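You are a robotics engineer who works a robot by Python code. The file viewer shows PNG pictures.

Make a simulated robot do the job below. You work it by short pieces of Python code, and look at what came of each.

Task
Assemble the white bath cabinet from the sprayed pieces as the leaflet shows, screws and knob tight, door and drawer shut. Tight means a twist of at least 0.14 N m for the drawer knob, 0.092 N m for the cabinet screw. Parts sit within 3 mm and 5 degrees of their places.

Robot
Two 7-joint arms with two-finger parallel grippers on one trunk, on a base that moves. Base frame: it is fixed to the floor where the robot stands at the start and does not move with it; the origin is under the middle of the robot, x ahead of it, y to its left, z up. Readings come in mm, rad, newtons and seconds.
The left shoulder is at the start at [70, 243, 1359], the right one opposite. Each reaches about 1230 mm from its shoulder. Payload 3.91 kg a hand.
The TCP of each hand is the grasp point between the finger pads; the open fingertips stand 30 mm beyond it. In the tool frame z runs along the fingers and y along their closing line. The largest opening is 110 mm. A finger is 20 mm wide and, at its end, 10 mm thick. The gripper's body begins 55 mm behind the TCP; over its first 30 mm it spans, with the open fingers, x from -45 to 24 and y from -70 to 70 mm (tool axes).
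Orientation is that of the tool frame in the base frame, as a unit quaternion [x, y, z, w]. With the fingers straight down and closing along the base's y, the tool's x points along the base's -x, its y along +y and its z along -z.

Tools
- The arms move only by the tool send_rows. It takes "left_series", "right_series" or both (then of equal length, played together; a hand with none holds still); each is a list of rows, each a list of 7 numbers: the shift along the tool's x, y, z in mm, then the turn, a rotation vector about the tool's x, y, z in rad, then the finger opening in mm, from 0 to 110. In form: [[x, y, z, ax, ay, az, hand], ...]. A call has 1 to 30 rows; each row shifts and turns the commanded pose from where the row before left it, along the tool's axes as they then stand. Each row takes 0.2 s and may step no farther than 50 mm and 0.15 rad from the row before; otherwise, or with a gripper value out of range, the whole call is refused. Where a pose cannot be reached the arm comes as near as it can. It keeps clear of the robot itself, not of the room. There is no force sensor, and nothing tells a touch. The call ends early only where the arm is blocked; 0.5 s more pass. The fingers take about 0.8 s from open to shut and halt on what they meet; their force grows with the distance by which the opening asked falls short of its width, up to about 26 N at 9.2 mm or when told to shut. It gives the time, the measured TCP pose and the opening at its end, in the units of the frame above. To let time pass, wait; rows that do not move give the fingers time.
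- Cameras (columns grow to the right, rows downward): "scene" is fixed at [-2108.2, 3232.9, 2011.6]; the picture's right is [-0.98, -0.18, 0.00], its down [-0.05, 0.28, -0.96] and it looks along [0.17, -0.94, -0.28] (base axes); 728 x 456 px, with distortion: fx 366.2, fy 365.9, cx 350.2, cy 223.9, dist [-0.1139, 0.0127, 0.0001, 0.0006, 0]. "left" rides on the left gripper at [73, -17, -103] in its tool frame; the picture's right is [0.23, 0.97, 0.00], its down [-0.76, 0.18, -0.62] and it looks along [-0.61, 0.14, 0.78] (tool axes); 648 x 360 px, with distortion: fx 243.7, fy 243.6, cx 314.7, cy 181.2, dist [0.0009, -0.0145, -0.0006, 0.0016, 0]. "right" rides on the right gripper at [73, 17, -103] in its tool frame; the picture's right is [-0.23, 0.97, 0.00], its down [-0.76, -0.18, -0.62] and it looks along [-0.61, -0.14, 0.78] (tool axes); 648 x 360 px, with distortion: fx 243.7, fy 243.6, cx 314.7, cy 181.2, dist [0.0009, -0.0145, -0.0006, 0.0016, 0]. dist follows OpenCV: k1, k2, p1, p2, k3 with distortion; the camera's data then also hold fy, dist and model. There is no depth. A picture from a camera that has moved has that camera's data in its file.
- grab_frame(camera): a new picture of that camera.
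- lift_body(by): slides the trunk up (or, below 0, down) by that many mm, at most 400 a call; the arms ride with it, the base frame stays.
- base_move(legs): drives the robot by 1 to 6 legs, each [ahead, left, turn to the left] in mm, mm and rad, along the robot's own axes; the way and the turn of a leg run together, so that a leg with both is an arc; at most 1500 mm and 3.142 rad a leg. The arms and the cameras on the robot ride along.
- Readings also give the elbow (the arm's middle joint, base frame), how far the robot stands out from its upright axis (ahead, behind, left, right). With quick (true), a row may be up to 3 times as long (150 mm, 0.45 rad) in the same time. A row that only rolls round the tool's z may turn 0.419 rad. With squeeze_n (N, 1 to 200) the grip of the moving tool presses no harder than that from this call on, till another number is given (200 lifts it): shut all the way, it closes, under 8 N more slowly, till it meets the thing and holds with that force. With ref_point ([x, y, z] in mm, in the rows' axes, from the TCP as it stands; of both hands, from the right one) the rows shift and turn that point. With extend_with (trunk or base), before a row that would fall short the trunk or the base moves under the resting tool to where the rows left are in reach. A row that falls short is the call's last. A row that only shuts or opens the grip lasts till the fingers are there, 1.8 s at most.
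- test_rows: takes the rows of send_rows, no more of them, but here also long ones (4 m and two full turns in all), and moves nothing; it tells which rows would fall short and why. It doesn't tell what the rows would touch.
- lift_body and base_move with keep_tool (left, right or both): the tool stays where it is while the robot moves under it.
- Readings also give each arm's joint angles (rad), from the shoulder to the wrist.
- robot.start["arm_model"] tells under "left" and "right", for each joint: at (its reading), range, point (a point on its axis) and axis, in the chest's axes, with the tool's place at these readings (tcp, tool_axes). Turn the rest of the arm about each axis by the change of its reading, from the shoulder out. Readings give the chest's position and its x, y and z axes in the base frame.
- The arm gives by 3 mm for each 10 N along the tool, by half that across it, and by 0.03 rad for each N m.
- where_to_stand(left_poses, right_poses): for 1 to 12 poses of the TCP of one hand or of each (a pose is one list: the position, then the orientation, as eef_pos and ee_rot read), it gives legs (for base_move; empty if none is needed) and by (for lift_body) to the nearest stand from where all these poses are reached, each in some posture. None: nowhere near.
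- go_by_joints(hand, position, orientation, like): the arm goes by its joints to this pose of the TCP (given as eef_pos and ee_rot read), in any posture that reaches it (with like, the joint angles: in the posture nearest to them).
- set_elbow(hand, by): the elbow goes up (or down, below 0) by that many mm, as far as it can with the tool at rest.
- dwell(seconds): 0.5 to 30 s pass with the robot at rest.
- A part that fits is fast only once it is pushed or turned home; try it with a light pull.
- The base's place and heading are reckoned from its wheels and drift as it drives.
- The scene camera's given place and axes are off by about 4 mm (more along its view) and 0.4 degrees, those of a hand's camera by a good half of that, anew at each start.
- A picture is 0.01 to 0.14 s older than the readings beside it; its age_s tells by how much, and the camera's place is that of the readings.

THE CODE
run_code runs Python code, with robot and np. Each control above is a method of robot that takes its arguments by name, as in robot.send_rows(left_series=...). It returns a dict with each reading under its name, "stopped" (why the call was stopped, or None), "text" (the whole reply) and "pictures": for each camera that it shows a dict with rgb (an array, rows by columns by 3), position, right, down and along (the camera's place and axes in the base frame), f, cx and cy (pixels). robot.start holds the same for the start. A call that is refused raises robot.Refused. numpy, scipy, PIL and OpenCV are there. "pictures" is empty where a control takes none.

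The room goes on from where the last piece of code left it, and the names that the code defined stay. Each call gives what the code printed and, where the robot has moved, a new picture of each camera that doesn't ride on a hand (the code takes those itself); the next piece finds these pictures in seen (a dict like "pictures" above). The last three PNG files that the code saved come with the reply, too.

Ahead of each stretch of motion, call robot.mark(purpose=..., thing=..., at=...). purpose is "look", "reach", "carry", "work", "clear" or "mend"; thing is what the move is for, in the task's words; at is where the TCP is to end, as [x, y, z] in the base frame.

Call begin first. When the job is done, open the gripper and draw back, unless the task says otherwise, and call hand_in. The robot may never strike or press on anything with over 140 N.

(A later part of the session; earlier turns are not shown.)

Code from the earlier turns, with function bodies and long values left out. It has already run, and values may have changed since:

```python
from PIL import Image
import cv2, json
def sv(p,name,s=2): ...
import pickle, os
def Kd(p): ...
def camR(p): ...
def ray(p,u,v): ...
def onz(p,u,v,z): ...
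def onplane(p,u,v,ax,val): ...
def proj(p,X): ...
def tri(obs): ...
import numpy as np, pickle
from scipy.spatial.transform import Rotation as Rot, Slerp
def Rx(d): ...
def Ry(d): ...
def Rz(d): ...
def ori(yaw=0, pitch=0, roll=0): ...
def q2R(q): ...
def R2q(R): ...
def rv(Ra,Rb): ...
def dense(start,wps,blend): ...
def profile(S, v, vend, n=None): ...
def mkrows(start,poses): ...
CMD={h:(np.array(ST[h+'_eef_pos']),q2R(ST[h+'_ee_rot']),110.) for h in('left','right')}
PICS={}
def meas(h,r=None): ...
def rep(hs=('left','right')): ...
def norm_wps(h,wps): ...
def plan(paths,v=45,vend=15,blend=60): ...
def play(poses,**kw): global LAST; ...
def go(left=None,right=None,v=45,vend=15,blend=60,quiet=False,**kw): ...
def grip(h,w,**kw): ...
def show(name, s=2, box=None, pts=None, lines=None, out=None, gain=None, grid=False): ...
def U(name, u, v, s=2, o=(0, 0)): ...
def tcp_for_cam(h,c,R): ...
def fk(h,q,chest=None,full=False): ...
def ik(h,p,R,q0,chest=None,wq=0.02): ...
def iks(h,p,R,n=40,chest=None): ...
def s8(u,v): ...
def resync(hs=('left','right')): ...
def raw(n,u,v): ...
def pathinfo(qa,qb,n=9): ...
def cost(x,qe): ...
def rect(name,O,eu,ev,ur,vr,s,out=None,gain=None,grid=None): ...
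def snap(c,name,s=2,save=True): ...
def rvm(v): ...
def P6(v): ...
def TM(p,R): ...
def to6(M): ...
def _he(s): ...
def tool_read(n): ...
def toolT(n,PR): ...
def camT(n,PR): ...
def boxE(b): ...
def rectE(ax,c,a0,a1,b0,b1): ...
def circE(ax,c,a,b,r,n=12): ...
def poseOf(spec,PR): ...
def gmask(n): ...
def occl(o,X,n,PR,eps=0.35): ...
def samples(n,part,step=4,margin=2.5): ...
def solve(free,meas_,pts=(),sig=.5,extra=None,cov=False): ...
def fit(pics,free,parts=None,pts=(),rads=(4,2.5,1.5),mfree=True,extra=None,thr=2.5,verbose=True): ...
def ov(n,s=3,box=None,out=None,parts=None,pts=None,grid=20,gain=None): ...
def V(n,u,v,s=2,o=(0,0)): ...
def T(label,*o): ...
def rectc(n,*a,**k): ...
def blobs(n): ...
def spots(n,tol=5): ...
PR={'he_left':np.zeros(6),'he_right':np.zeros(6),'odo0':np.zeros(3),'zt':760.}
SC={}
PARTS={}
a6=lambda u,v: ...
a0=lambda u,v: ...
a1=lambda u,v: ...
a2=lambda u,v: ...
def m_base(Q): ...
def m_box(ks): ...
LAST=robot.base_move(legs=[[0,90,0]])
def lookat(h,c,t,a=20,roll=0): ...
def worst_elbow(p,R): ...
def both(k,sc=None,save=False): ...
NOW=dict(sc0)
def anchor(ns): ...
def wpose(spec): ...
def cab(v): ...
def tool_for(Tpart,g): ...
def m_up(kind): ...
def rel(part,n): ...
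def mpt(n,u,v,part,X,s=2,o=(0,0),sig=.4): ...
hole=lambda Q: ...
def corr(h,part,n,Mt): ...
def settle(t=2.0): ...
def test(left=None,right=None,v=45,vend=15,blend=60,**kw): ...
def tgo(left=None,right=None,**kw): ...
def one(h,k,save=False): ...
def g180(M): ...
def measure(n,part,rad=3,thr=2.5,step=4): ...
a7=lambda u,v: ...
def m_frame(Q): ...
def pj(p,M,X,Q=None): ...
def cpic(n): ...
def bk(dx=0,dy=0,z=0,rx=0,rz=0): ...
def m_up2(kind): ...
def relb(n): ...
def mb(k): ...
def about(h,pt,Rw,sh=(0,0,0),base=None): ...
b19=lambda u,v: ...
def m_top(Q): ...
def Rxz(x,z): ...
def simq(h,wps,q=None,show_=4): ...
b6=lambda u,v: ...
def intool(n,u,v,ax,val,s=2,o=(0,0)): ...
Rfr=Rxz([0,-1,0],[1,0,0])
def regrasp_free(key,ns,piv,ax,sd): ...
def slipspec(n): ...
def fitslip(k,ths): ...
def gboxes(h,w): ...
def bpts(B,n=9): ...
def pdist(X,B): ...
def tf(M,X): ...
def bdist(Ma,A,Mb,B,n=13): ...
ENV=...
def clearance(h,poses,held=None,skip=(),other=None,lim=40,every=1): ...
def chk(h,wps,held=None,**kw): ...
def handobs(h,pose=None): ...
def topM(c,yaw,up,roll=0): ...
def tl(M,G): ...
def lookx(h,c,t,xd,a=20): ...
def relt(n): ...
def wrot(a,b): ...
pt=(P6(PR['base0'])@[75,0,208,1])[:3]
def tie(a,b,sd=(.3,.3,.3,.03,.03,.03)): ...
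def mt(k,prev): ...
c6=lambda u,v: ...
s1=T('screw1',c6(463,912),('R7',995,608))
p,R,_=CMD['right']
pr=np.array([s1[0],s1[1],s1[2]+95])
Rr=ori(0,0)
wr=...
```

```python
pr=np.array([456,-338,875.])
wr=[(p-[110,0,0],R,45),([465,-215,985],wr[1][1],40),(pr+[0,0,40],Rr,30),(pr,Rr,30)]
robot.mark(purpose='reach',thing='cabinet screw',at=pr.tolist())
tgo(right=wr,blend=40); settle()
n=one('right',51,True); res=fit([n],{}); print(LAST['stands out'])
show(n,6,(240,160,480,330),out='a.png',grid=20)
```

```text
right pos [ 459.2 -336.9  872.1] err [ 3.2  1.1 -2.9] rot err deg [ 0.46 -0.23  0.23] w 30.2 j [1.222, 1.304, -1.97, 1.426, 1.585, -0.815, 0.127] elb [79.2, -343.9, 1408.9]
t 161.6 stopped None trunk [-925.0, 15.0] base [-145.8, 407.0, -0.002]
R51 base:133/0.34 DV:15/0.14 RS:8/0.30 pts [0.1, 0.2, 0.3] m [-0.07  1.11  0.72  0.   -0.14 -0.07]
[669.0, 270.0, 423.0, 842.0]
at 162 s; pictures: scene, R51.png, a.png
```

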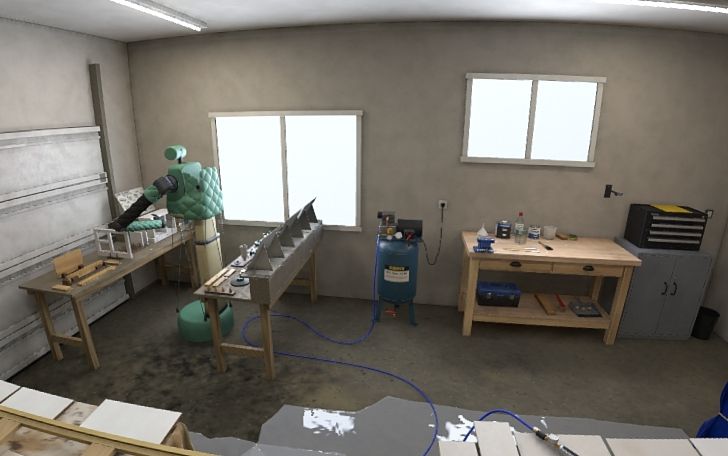

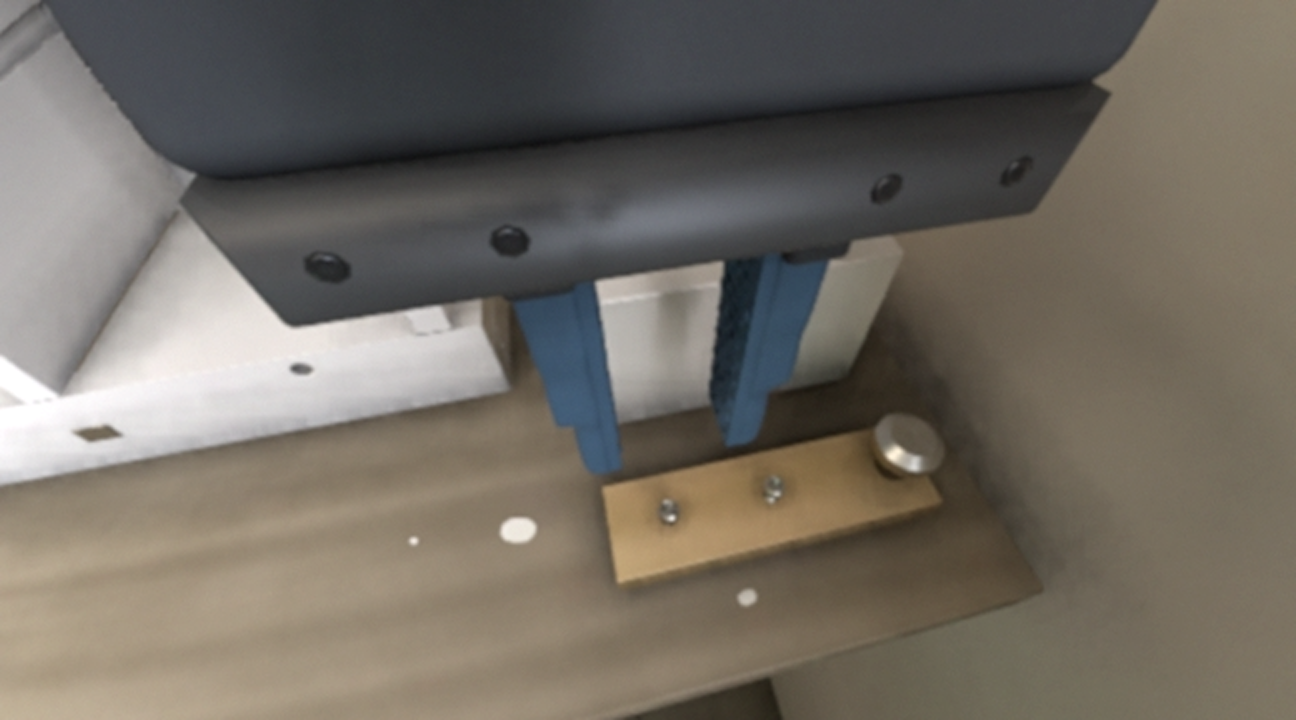

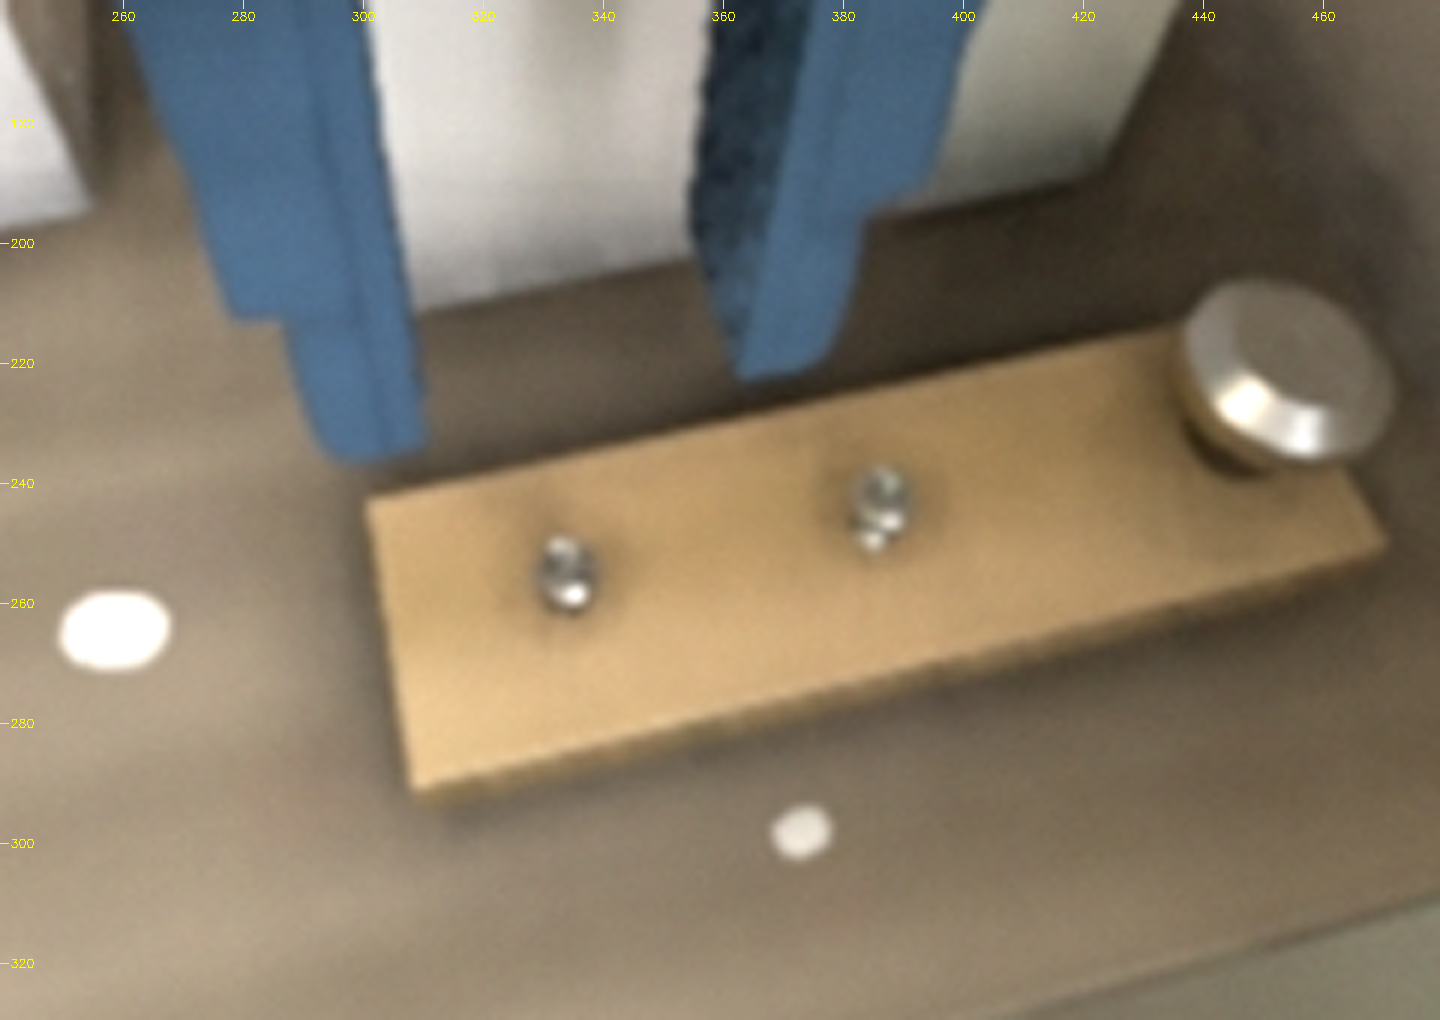

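```python
c51=lambda u,v:('R51',u,v,6,(240,160))
PR.update(hoL=150.,hoW=40.,hoH=15.); 
PARTS['holder']=lambda Q:([[-Q['hoW']/2,Q['hoW']/2,-Q['hoL'],0,0,Q['hoH']]],boxE([-Q['hoW']/2,Q['hoW']/2,-Q['hoL'],0,0,Q['hoH']]))
a=T('holder FL',c6(352,833),('R7',950,577),c51(367,499));b=T('holder NL',c6(371,997),('R7',964,641),c51(412,788));c=T('holder NR',c6(878,990),c51(1387,543))
PR['HO']=np.array([(a[0]+b[0])/2,a[1],761.3,0,0,0]);PR['hoL']=b[1]-c[1];PR['hoH']=a[2]-761.3
for n in('R6','R7','R51','R32','R33'): SC[n]['holder']='HO'
NOW['holder']='HO'
fit(['R6','R7','R51'],dict(HO=[2,2,0,0,0,1],hoL=3,hoW=2,hoH=3),rads=(3,2,1.5))
s1=T('screw1',c6(464,912),('R7',996,608),c51(567,572));s2=T('screw2',c6(627,912),('R7',1060,608),c51(884,500));kn=T('knob top',c6(868,903),('R7',1153,602),c51(1298,346))
show('R6',12,(415,280,535,325),out='a.png');show('R7',12,(480,280,600,325),out='b.png');show('R51',12,(310,225,430,275),out='c.png')
Image.fromarray(np.vstack([np.array(Image.open(f)) for f in('a.png','b.png','c.png')])).save('a.png');os.remove('b.png');os.remove('c.png')
```

```text
holder FL [ 475.6 -312.3  775.4] [(-0.2, 0.0), (0.1, -0.0), (0.1, 0.0)]
holder NL [ 435.9 -312.2  773.7] [(-0.3, 0.1), (0.2, -0.1), (0.2, -0.1)]
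holder NR [ 436.  -451.   775.9] [(-0.3, 0.0), (0.3, -0.2)]
R6 base:215/0.13 door0:76/0.19 holder:69/0.12 pts [0.2, 0.2, 0.2, 0.1, 0.0, 0.0, 0.6] m [-0.72  0.88  1.54 -0.03  0.01  0.02]
R7 base:164/0.18 DV:1/0.08 RS:30/0.34 shelf:18/0.17 door0:103/0.61 holder:65/0.10 pts [0.1, 0.2, 0.2, 0.2, 0.1, 0.1] m [ 0.29  0.37 -0.74  0.04  0.04 -0.01]
R51 base:133/0.36 DV:15/0.16 RS:8/0.38 holder:110/0.12 pts [0.2, 0.2, 0.3] m [-0.07  1.09  0.88 -0.03 -0.15 -0.07]
  HO [ 455.51 -312.21  761.3     0.      0.      0.12] +- [0.18 0.15 0.12]
  hoL 139.93 +- [0.38]
  hoW 40.22 +- [0.17]
  hoH 13.17 +- [0.4]
screw1 [ 455.9 -337.4  780.8] [(0.4, 0.1), (-0.4, 0.2), (-0.0, -0.7)]
screw2 [ 455.4 -382.2  782.3] [(-0.2, -0.1), (-0.1, 0.3), (0.3, -0.6)]
knob top [ 456.7 -438.8  798.8] [(-0.2, 0.3), (-0.7, 0.2), (0.9, -1.2)]
at 162 s; pictures: a.png
```

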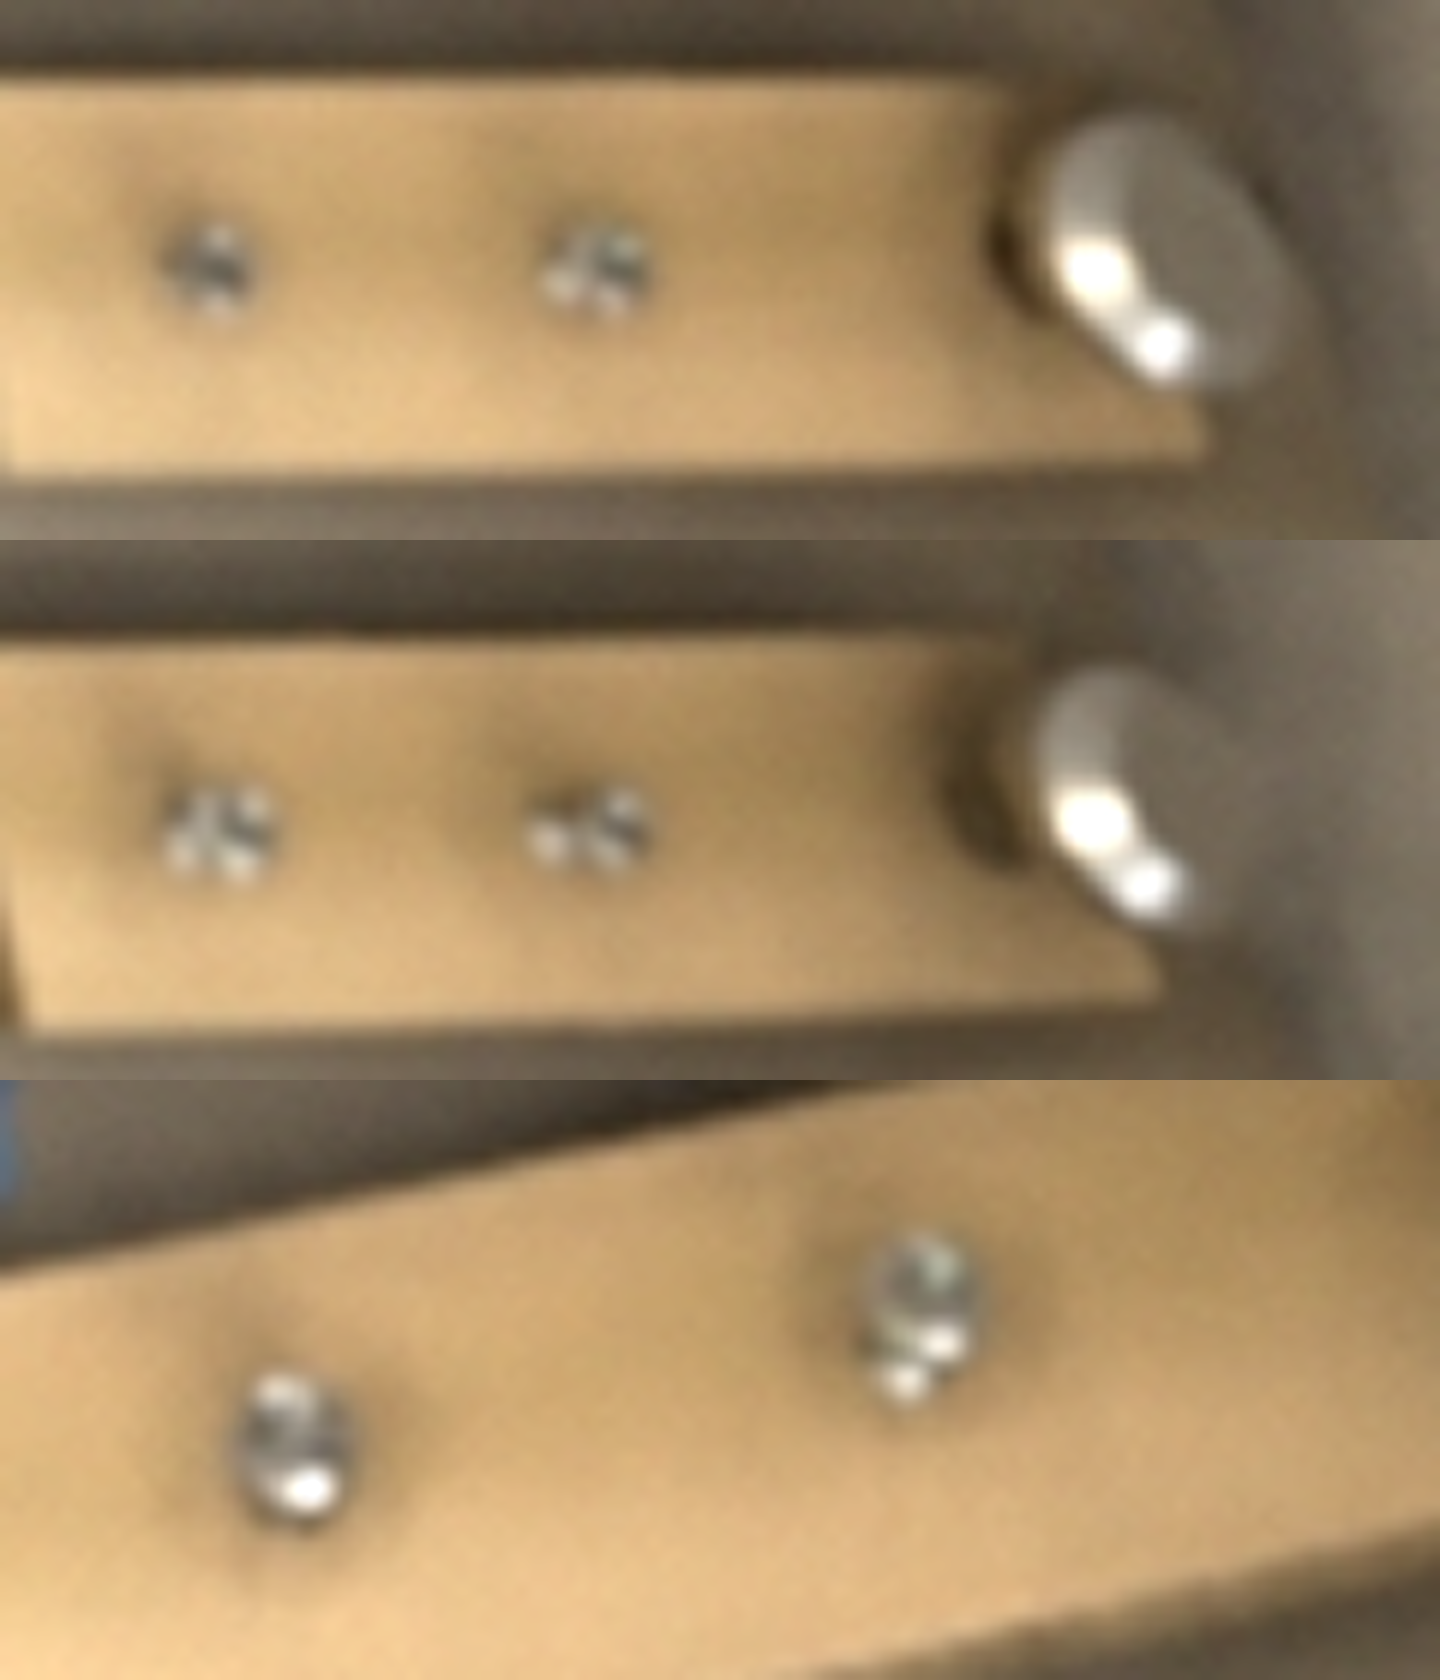

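```python
anchor(['R51'])
S1=np.array([455.6,-337.2,783]);S2=np.array([455.6,-382.2,783])
robot.mark(purpose='reach',thing='cabinet screw',at=[455.6,-337.2,806])
go(right=[([455.6,-337.2,820],ori(),20)],v=25,vend=4); settle()
n=one('right',52); res=fit([n],{}); anchor([n])
ov(n,8,(270,190,430,310),'a.png',pts=[S1,S2,S1-[0,0,8.5],S2-[0,0,8.5]]);
```

```text
right true-cmd [ 2.04  0.61 -3.32] [ 0.5  -0.38  0.27]
right pos [ 457.4 -339.5  818.8] err [ 1.8 -2.3 -1.2] rot err deg [-0.    0.57  0.23] w 20.3 j [1.157, 1.232, -1.997, 1.333, 1.621, -0.745, 0.106] elb [110.2, -332.5, 1384.8]
t 163.2 stopped None trunk [-925.0, 15.0] base [-145.8, 407.0, -0.002]
R52 base:80/0.37 holder:129/0.18 pts [0.3, 0.5, 0.3] m [ 0.73 -0.04  0.33 -0.06 -0.04  0.12]
right true-cmd [ 0.67 -0.98 -1.51] [0.03 0.35 0.2 ]
at 163 s; pictures: scene, a.png
```

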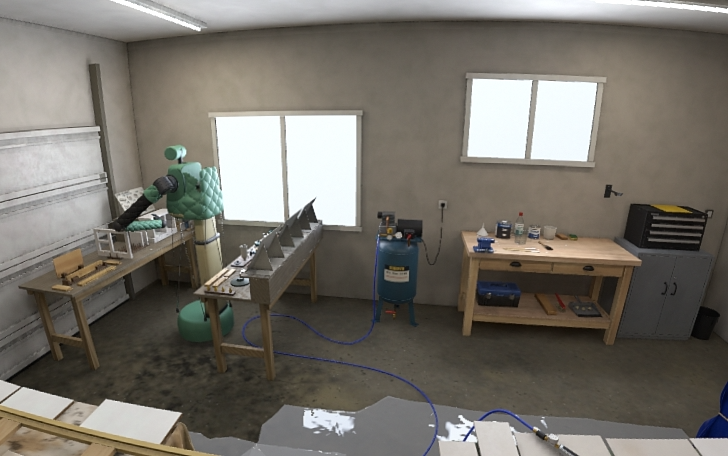

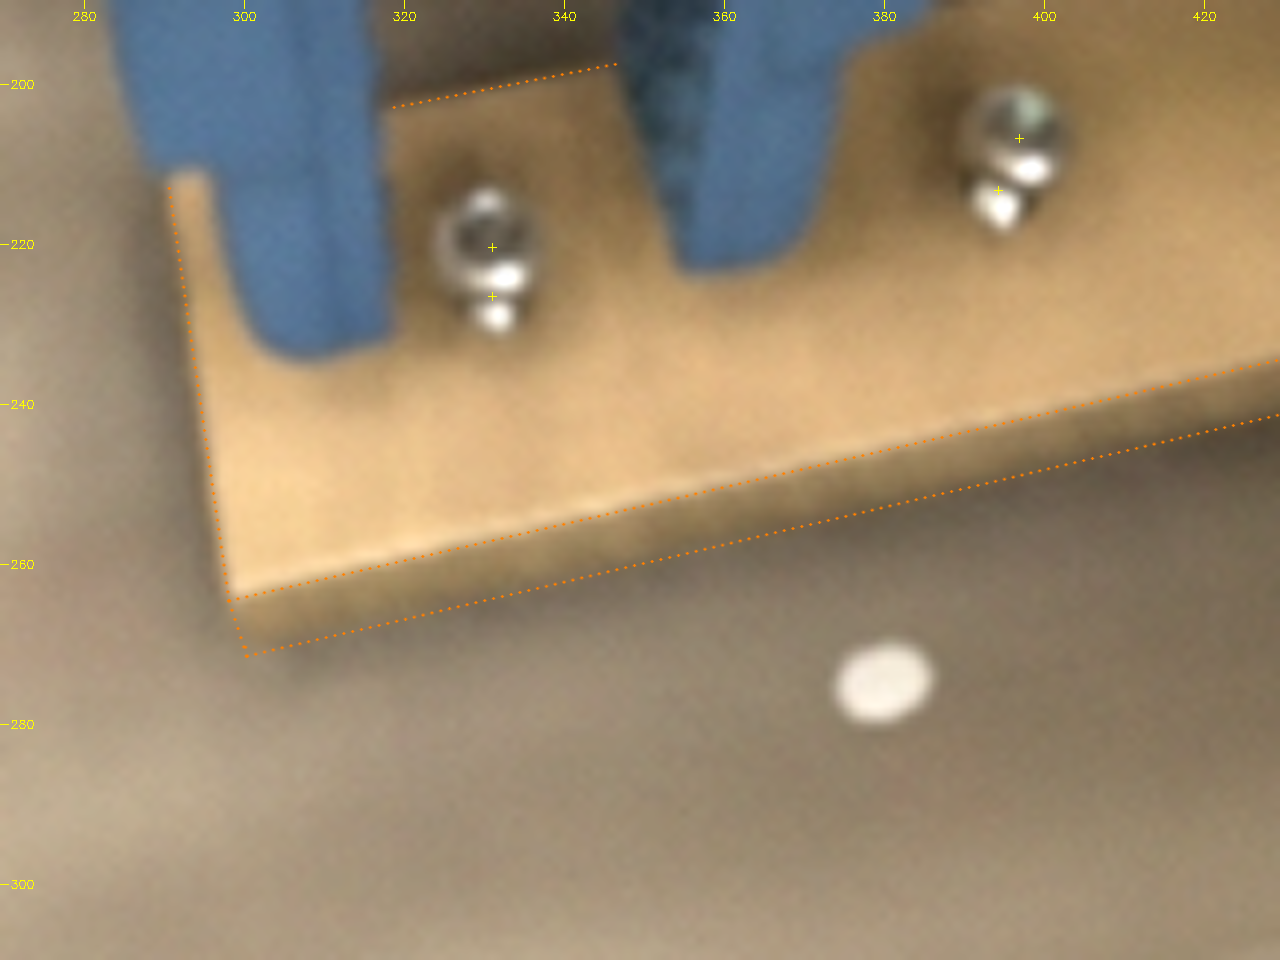

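```python
import inspect
import os,glob
print(list(PICS.keys()))
print(sorted(glob.glob('*.png'),key=os.path.getmtime)[:60])
print(os.getcwd())
n=one('right',53)
show(n,s=5,box=(220,100,440,280),out='a.png',grid=20,pts=np.array([[455.6,-337.2,784],[455.6,-382.2,784]]))
show(n,s=2,out='b.png')
```

```text
['L0', 'R0', 'S0', 'L1', 'R1', 'L2', 'R2', 'S2', 'R3', 'R4', 'R5', 'R6', 'L6', 'S6', 'L7', 'R7', 'L8', 'R8', 'L9', 'R9', 'L10', 'R10', 'L11', 'R11', 'L12', 'R12', 'L13', 'R13', 'L14', 'R14', 'L15', 'R15', 'L16', 'R16', 'L17', 'R17', 'L18', 'R18', 'L19', 'R19', 'R20', 'R21', 'R22', 'R23', 'R24', 'R25', 'R26', 'R27', 'R28', 'R29', 'R30', 'R31', 'L32', 'R32', 'L33', 'R33', 'L34', 'R34', 'L35', 'R35', 'L36', 'R36', 'L37', 'R37', 'L38', 'R38', 'L39', 'R39', 'L40', 'R40', 'L41', 'R41', 'L42', 'R42', 'L43', 'R43', 'L44', 'R44', 'L45', 'R45', 'L46', 'R46', 'L47', 'R47', 'L48', 'R48', 'L49', 'R49', 'L50', 'R50', 'R51', 'R52']
['l.png', 'r.png', 's.png', 'L2.png', 'R2.png', 'L1.png', 'S2.png', 'R1.png', 'R3.png', 'R4.png', 'R5.png', 'R6.png', 'L6.png', 'S6.png', 'L7.png', 'R7.png', 'L8.png', 'R8.png', 'L9.png', 'R9.png', 'L10.png', 'R10.png', 'L18.png', 'R18.png', 'L19.png', 'R19.png', 'R20.png', 'R21.png', 'R24.png', 'R30.png', 'L32.png', 'R32.png', 'R38.png', 'L39.png', 'R39.png', 'L40.png', 'R40.png', 'L41.png', 'R41.png', 'L44.png', 'R44.png', 'R51.png', 'a.png']
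/workdir/runs/start0
at 163 s; pictures: a.png, b.png
```

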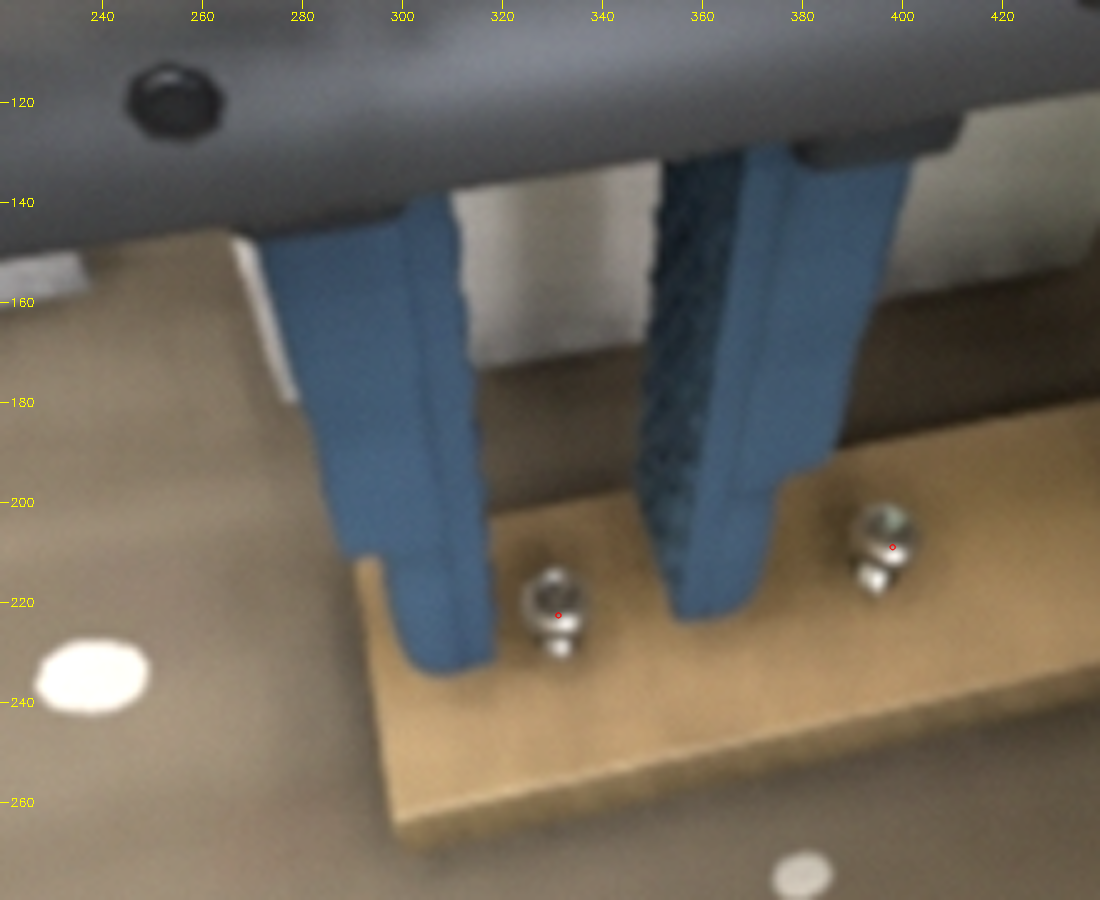

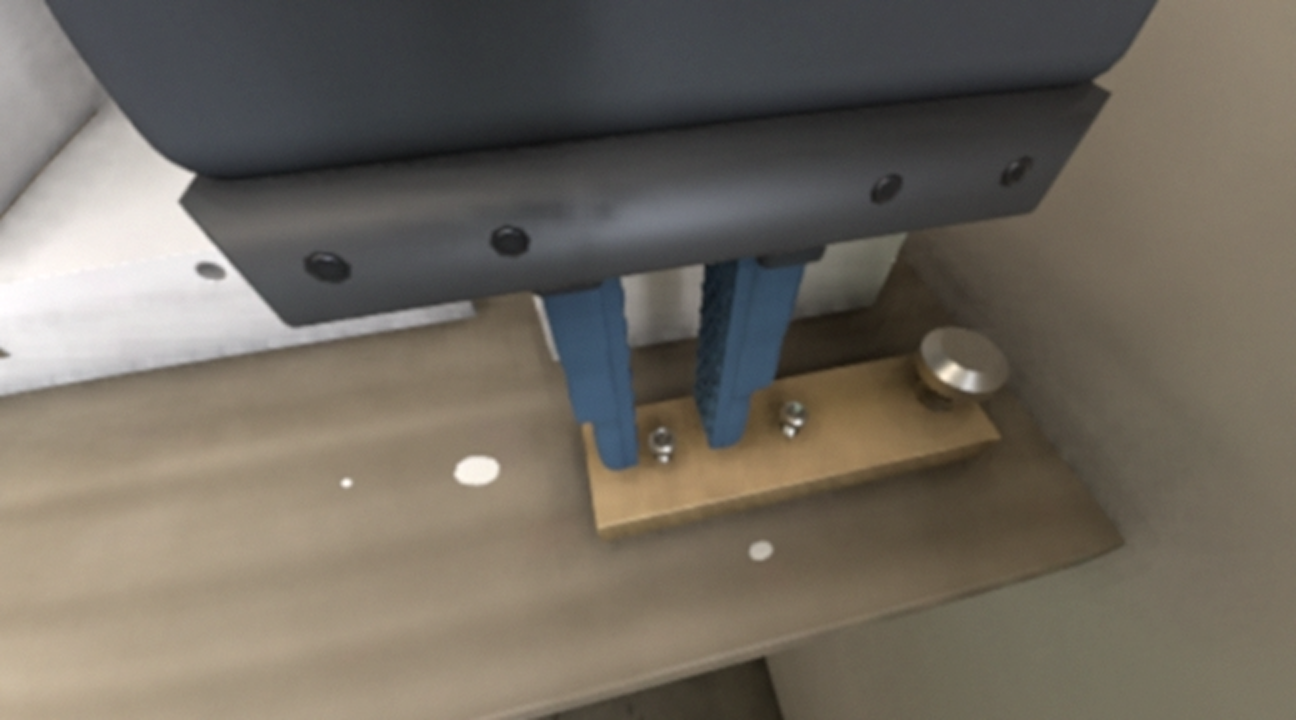

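```python
ims=[]
for n in ['R1','R2','R3','R4','R5','R6','L1','L2','L6']:
    a=PICS[n]['rgb'][::-1,::-1].copy(); cv2.putText(a,n,(10,30),0,1,(255,0,0),2); ims.append(a)
Image.fromarray(np.vstack([np.hstack(ims[i*3:i*3+3]) for i in range(3)])).save('a.png')
```

```text
at 163 s; pictures: a.png
```

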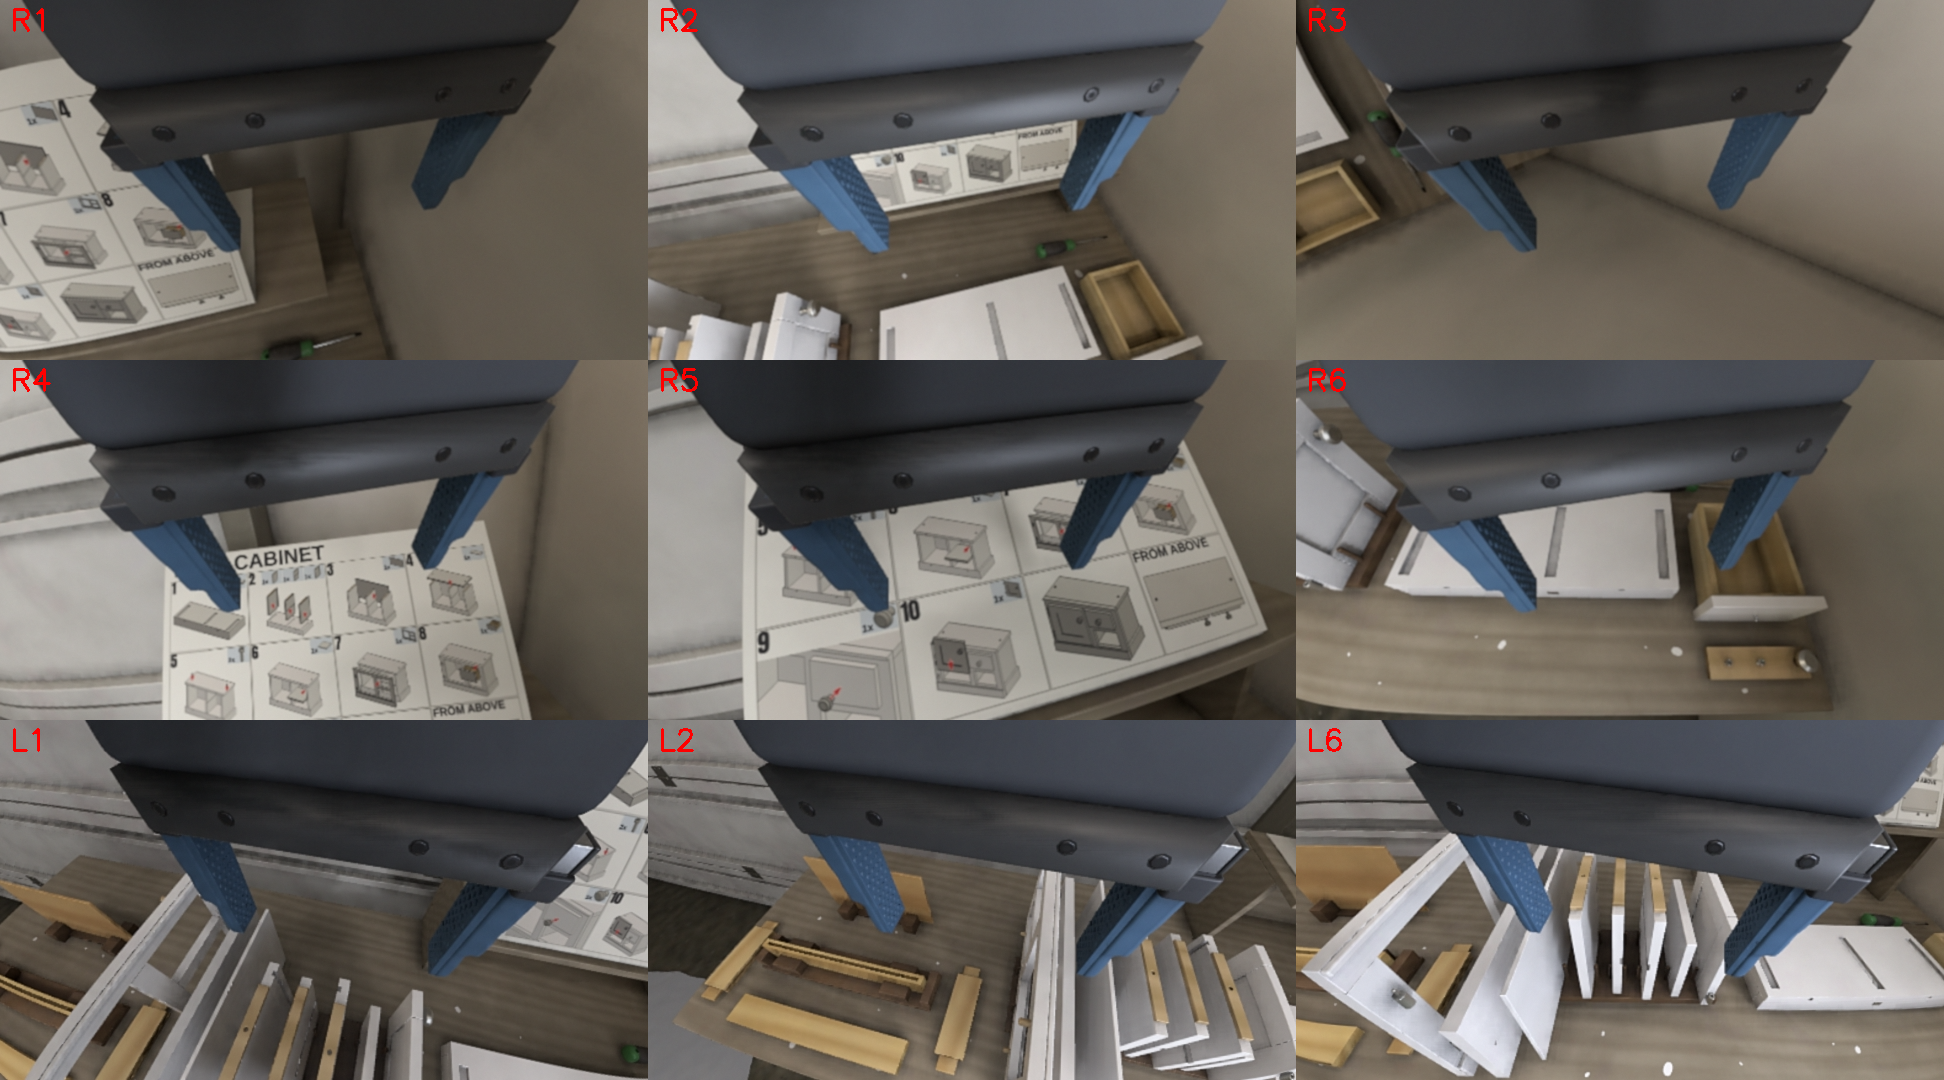

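```python
show('R4',s=8,box=(160,270,300,360),out='a.png')
show('R1',s=8,box=(250,310,380,360),out='b.png')
show('R2',s=8,box=(370,220,480,275),out='c.png')
```

```text
at 163 s; pictures: a.png, b.png, c.png
```

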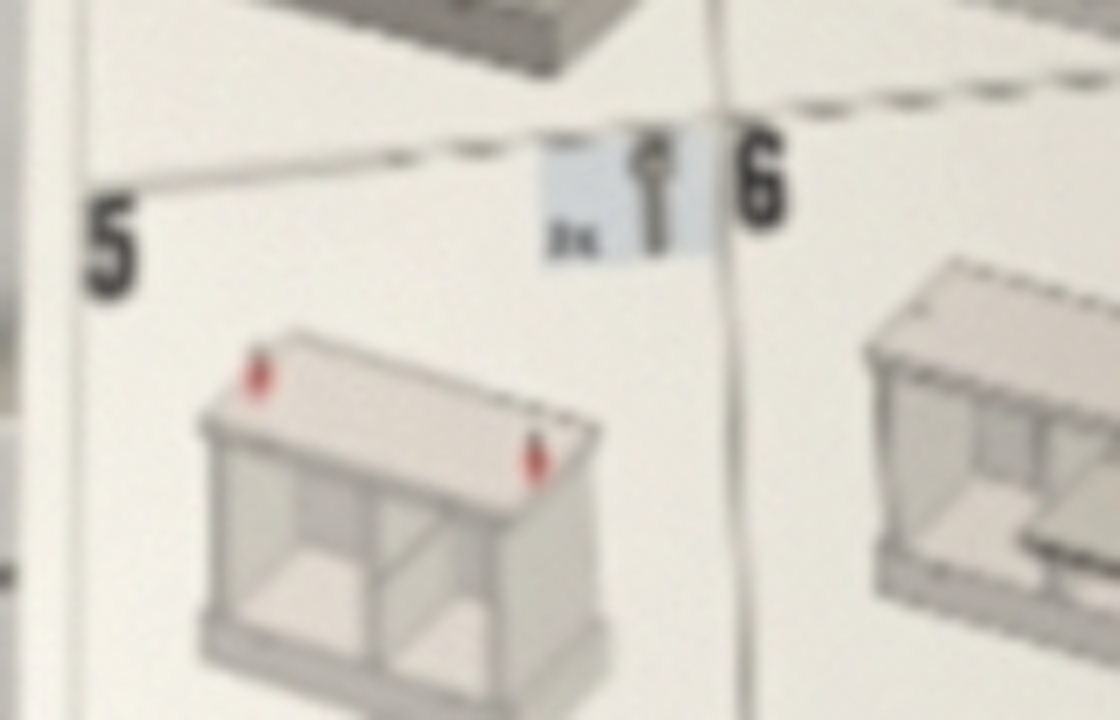

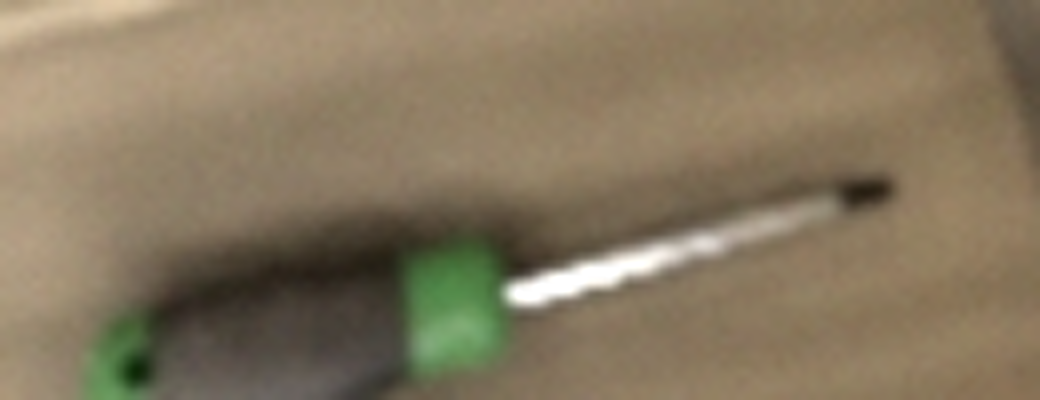

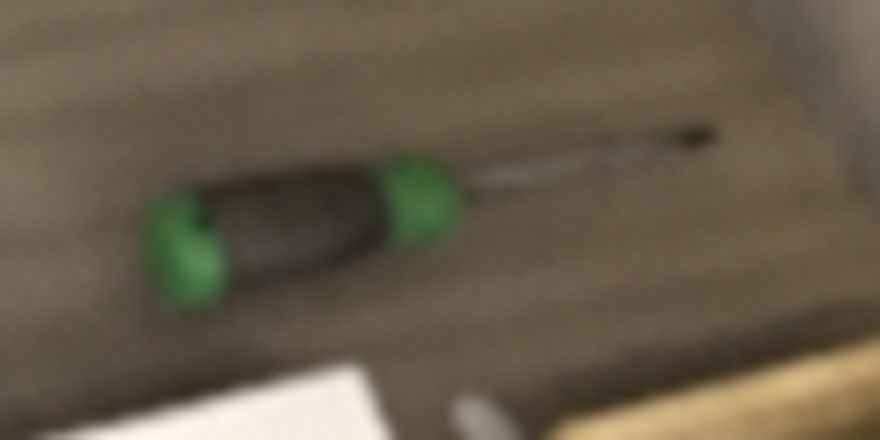

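```python
robot.mark(purpose='reach',thing='cabinet screw 1',at=[455.8,-337.0,806.5])
R0=ori()
go(right=[(np.array([455.8,-337.0,806.5]),R0,16)],v=10,vend=6)
grip('right',0)
settle(1.5)
n=one('right',54)
show(n,s=6,box=(250,140,430,280),out='a.png',grid=20,pts=np.array([[455.6,-337.2,784],[455.6,-382.2,784]]))
```

```text
right pos [ 456.9 -337.6  806.3] err [ 1.1 -0.6 -0.2] rot err deg [-0.23 -0.11  0.11] w 20.3 j [1.173, 1.216, -2.042, 1.325, 1.635, -0.712, 0.113] elb [114.5, -330.4, 1380.9]
t 164.5 stopped None trunk [-925.0, 15.0] base [-145.8, 407.0, -0.002]
right pos [ 458.1 -336.4  807.6] err [2.3 0.6 1.1] rot err deg [-0.11 -0.11  0.11] w 8.0 j [1.176, 1.218, -2.044, 1.325, 1.637, -0.712, 0.112] elb [116.6, -329.5, 1382.2]
t 165.0 stopped None trunk [-925.0, 15.0] base [-145.8, 407.0, -0.002]
at 165 s; pictures: scene, a.png
```

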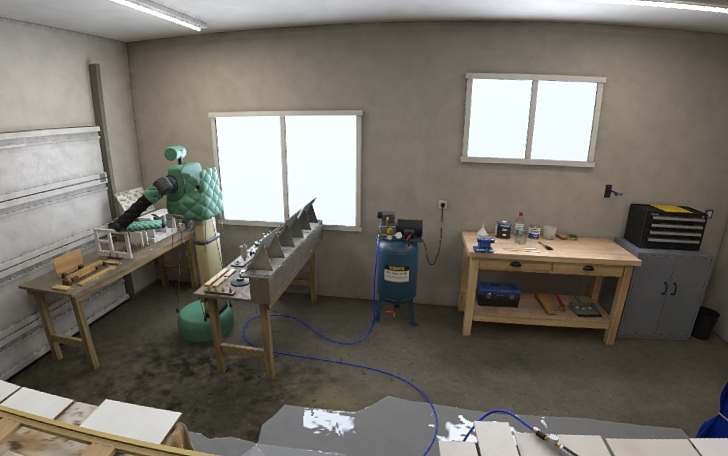

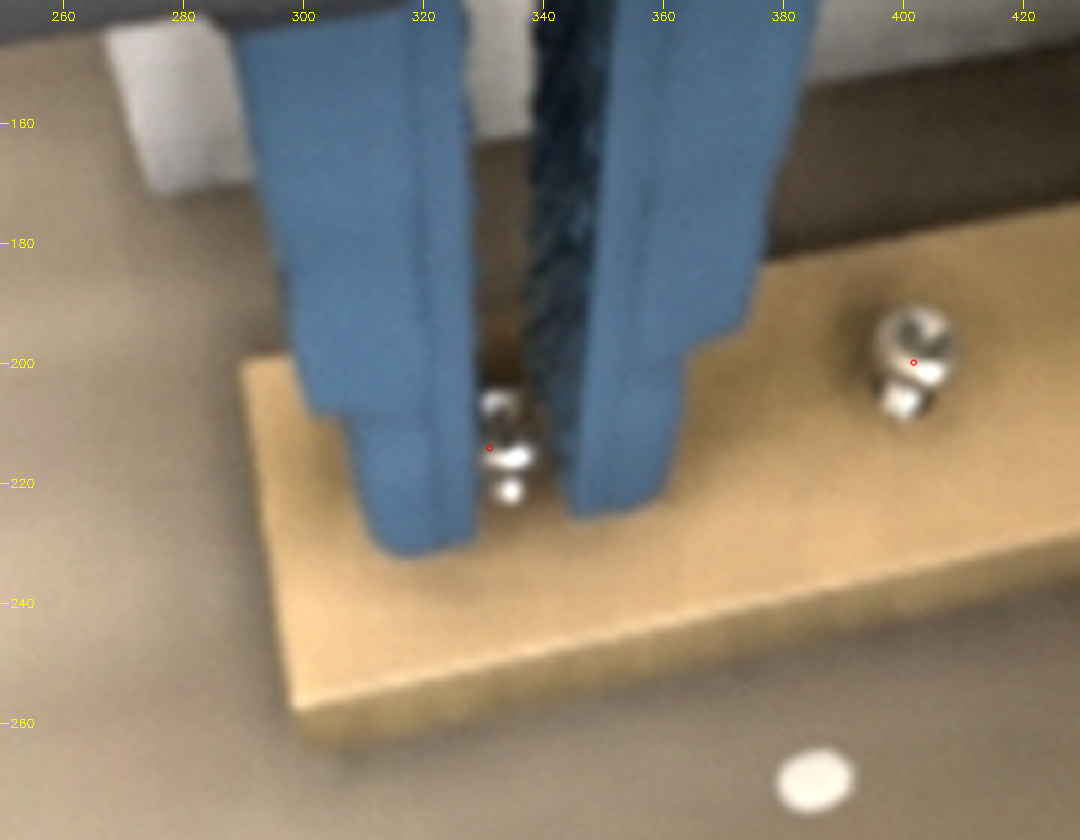

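```python
HR=tf(cab([0,0,0]),np.array([[79.5,-180,218.25]]))[0]; HL=tf(cab([0,0,0]),np.array([[79.5,180,218.25]]))[0]; print(HR,HL)
p0=CMD['right'][0]
wps=[(p0+[0,0,30],R0,0),(np.array([470,-320,1060.]),R0,0),(np.array([530,-290,1110.]),R0,0),(np.array([HR[0]-8,HR[1]-3,1104]),R0,0),(np.array([HR[0],HR[1],1086]),R0,0)]
print(worst_elbow(wps[-1][0],R0),worst_elbow(wps[1][0],R0))
print(chk('right',wps,other=handobs('left')))
simq('right',wps)
print(test(right=wps))
```

```text
[ 625.305 -252.801 1032.301] [ 625.699  107.199 1032.301]
(-332, 838) (-378, 761)
right 12 {('fingers', 'RS'): (np.float64(35.4), 11), ('fingers', 'top'): (np.float64(23.8), 11), ('body', 'top'): (np.float64(35.6), 3), ('body', 'RS'): (np.float64(39.2), 3), ('fingers', 'table'): (np.float64(33.1), 0), ('fingers', 'holder'): (np.float64(19.6), 0), ('body', 'drawer'): (np.float64(36.5), 0)}
{('fingers', 'RS'): (np.float64(35.4), 11), ('fingers', 'top'): (np.float64(23.8), 11), ('body', 'top'): (np.float64(35.6), 3), ('body', 'RS'): (np.float64(39.2), 3), ('fingers', 'table'): (np.float64(33.1), 0), ('fingers', 'holder'): (np.float64(19.6), 0), ('body', 'drawer'): (np.float64(36.5), 0)}
0 [ 456. -337.  824.] [ 1.2   1.22 -2.04  1.34  1.63 -0.74  0.12] 0.0 [ 114. -342. 1380.]
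4 [ 466. -325.  990.] [ 1.42  1.4  -1.97  1.58  1.52 -1.03  0.2 ] 0.0 [  40. -373. 1440.]
8 [ 558. -279. 1108.] [ 1.55  1.31 -1.88  1.56  1.56 -1.24  0.25] 0.0 [  91. -359. 1458.]
11 [ 625. -253. 1086.] [ 1.51  1.17 -1.87  1.42  1.59 -1.22  0.24] 0.0 [ 162. -330. 1448.]
True
at 165 s; pictures: scene
```

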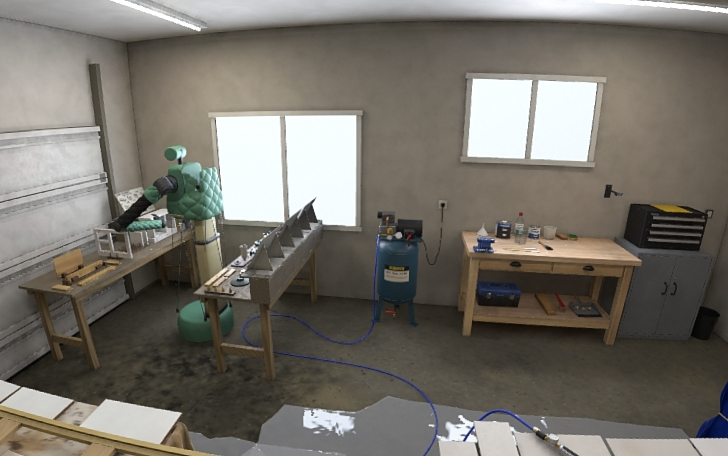

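```python
robot.mark(purpose='carry',thing='cabinet screw 1',at=[HR[0],HR[1],1063])
go(right=wps,vend=12)
settle()
ns=both(55)
show('R55',s=6,box=(250,140,430,280),out='a.png',grid=20,pts=np.array([HR]))
ov('R55',s=2,out='b.png')
ov('L55',s=2,out='c.png')
```

```text
right pos [ 627.5 -252.1 1085. ] err [ 2.2  0.7 -1. ] rot err deg [-0.11 -0.11  0.11] w 7.9 j [1.52, 1.197, -1.871, 1.447, 1.588, -1.216, 0.246] elb [152.3, -323.4, 1457.2]
t 168.2 stopped None trunk [-925.0, 15.0] base [-145.8, 407.0, -0.002]
at 168 s; pictures: scene, a.png, b.png, c.png
```

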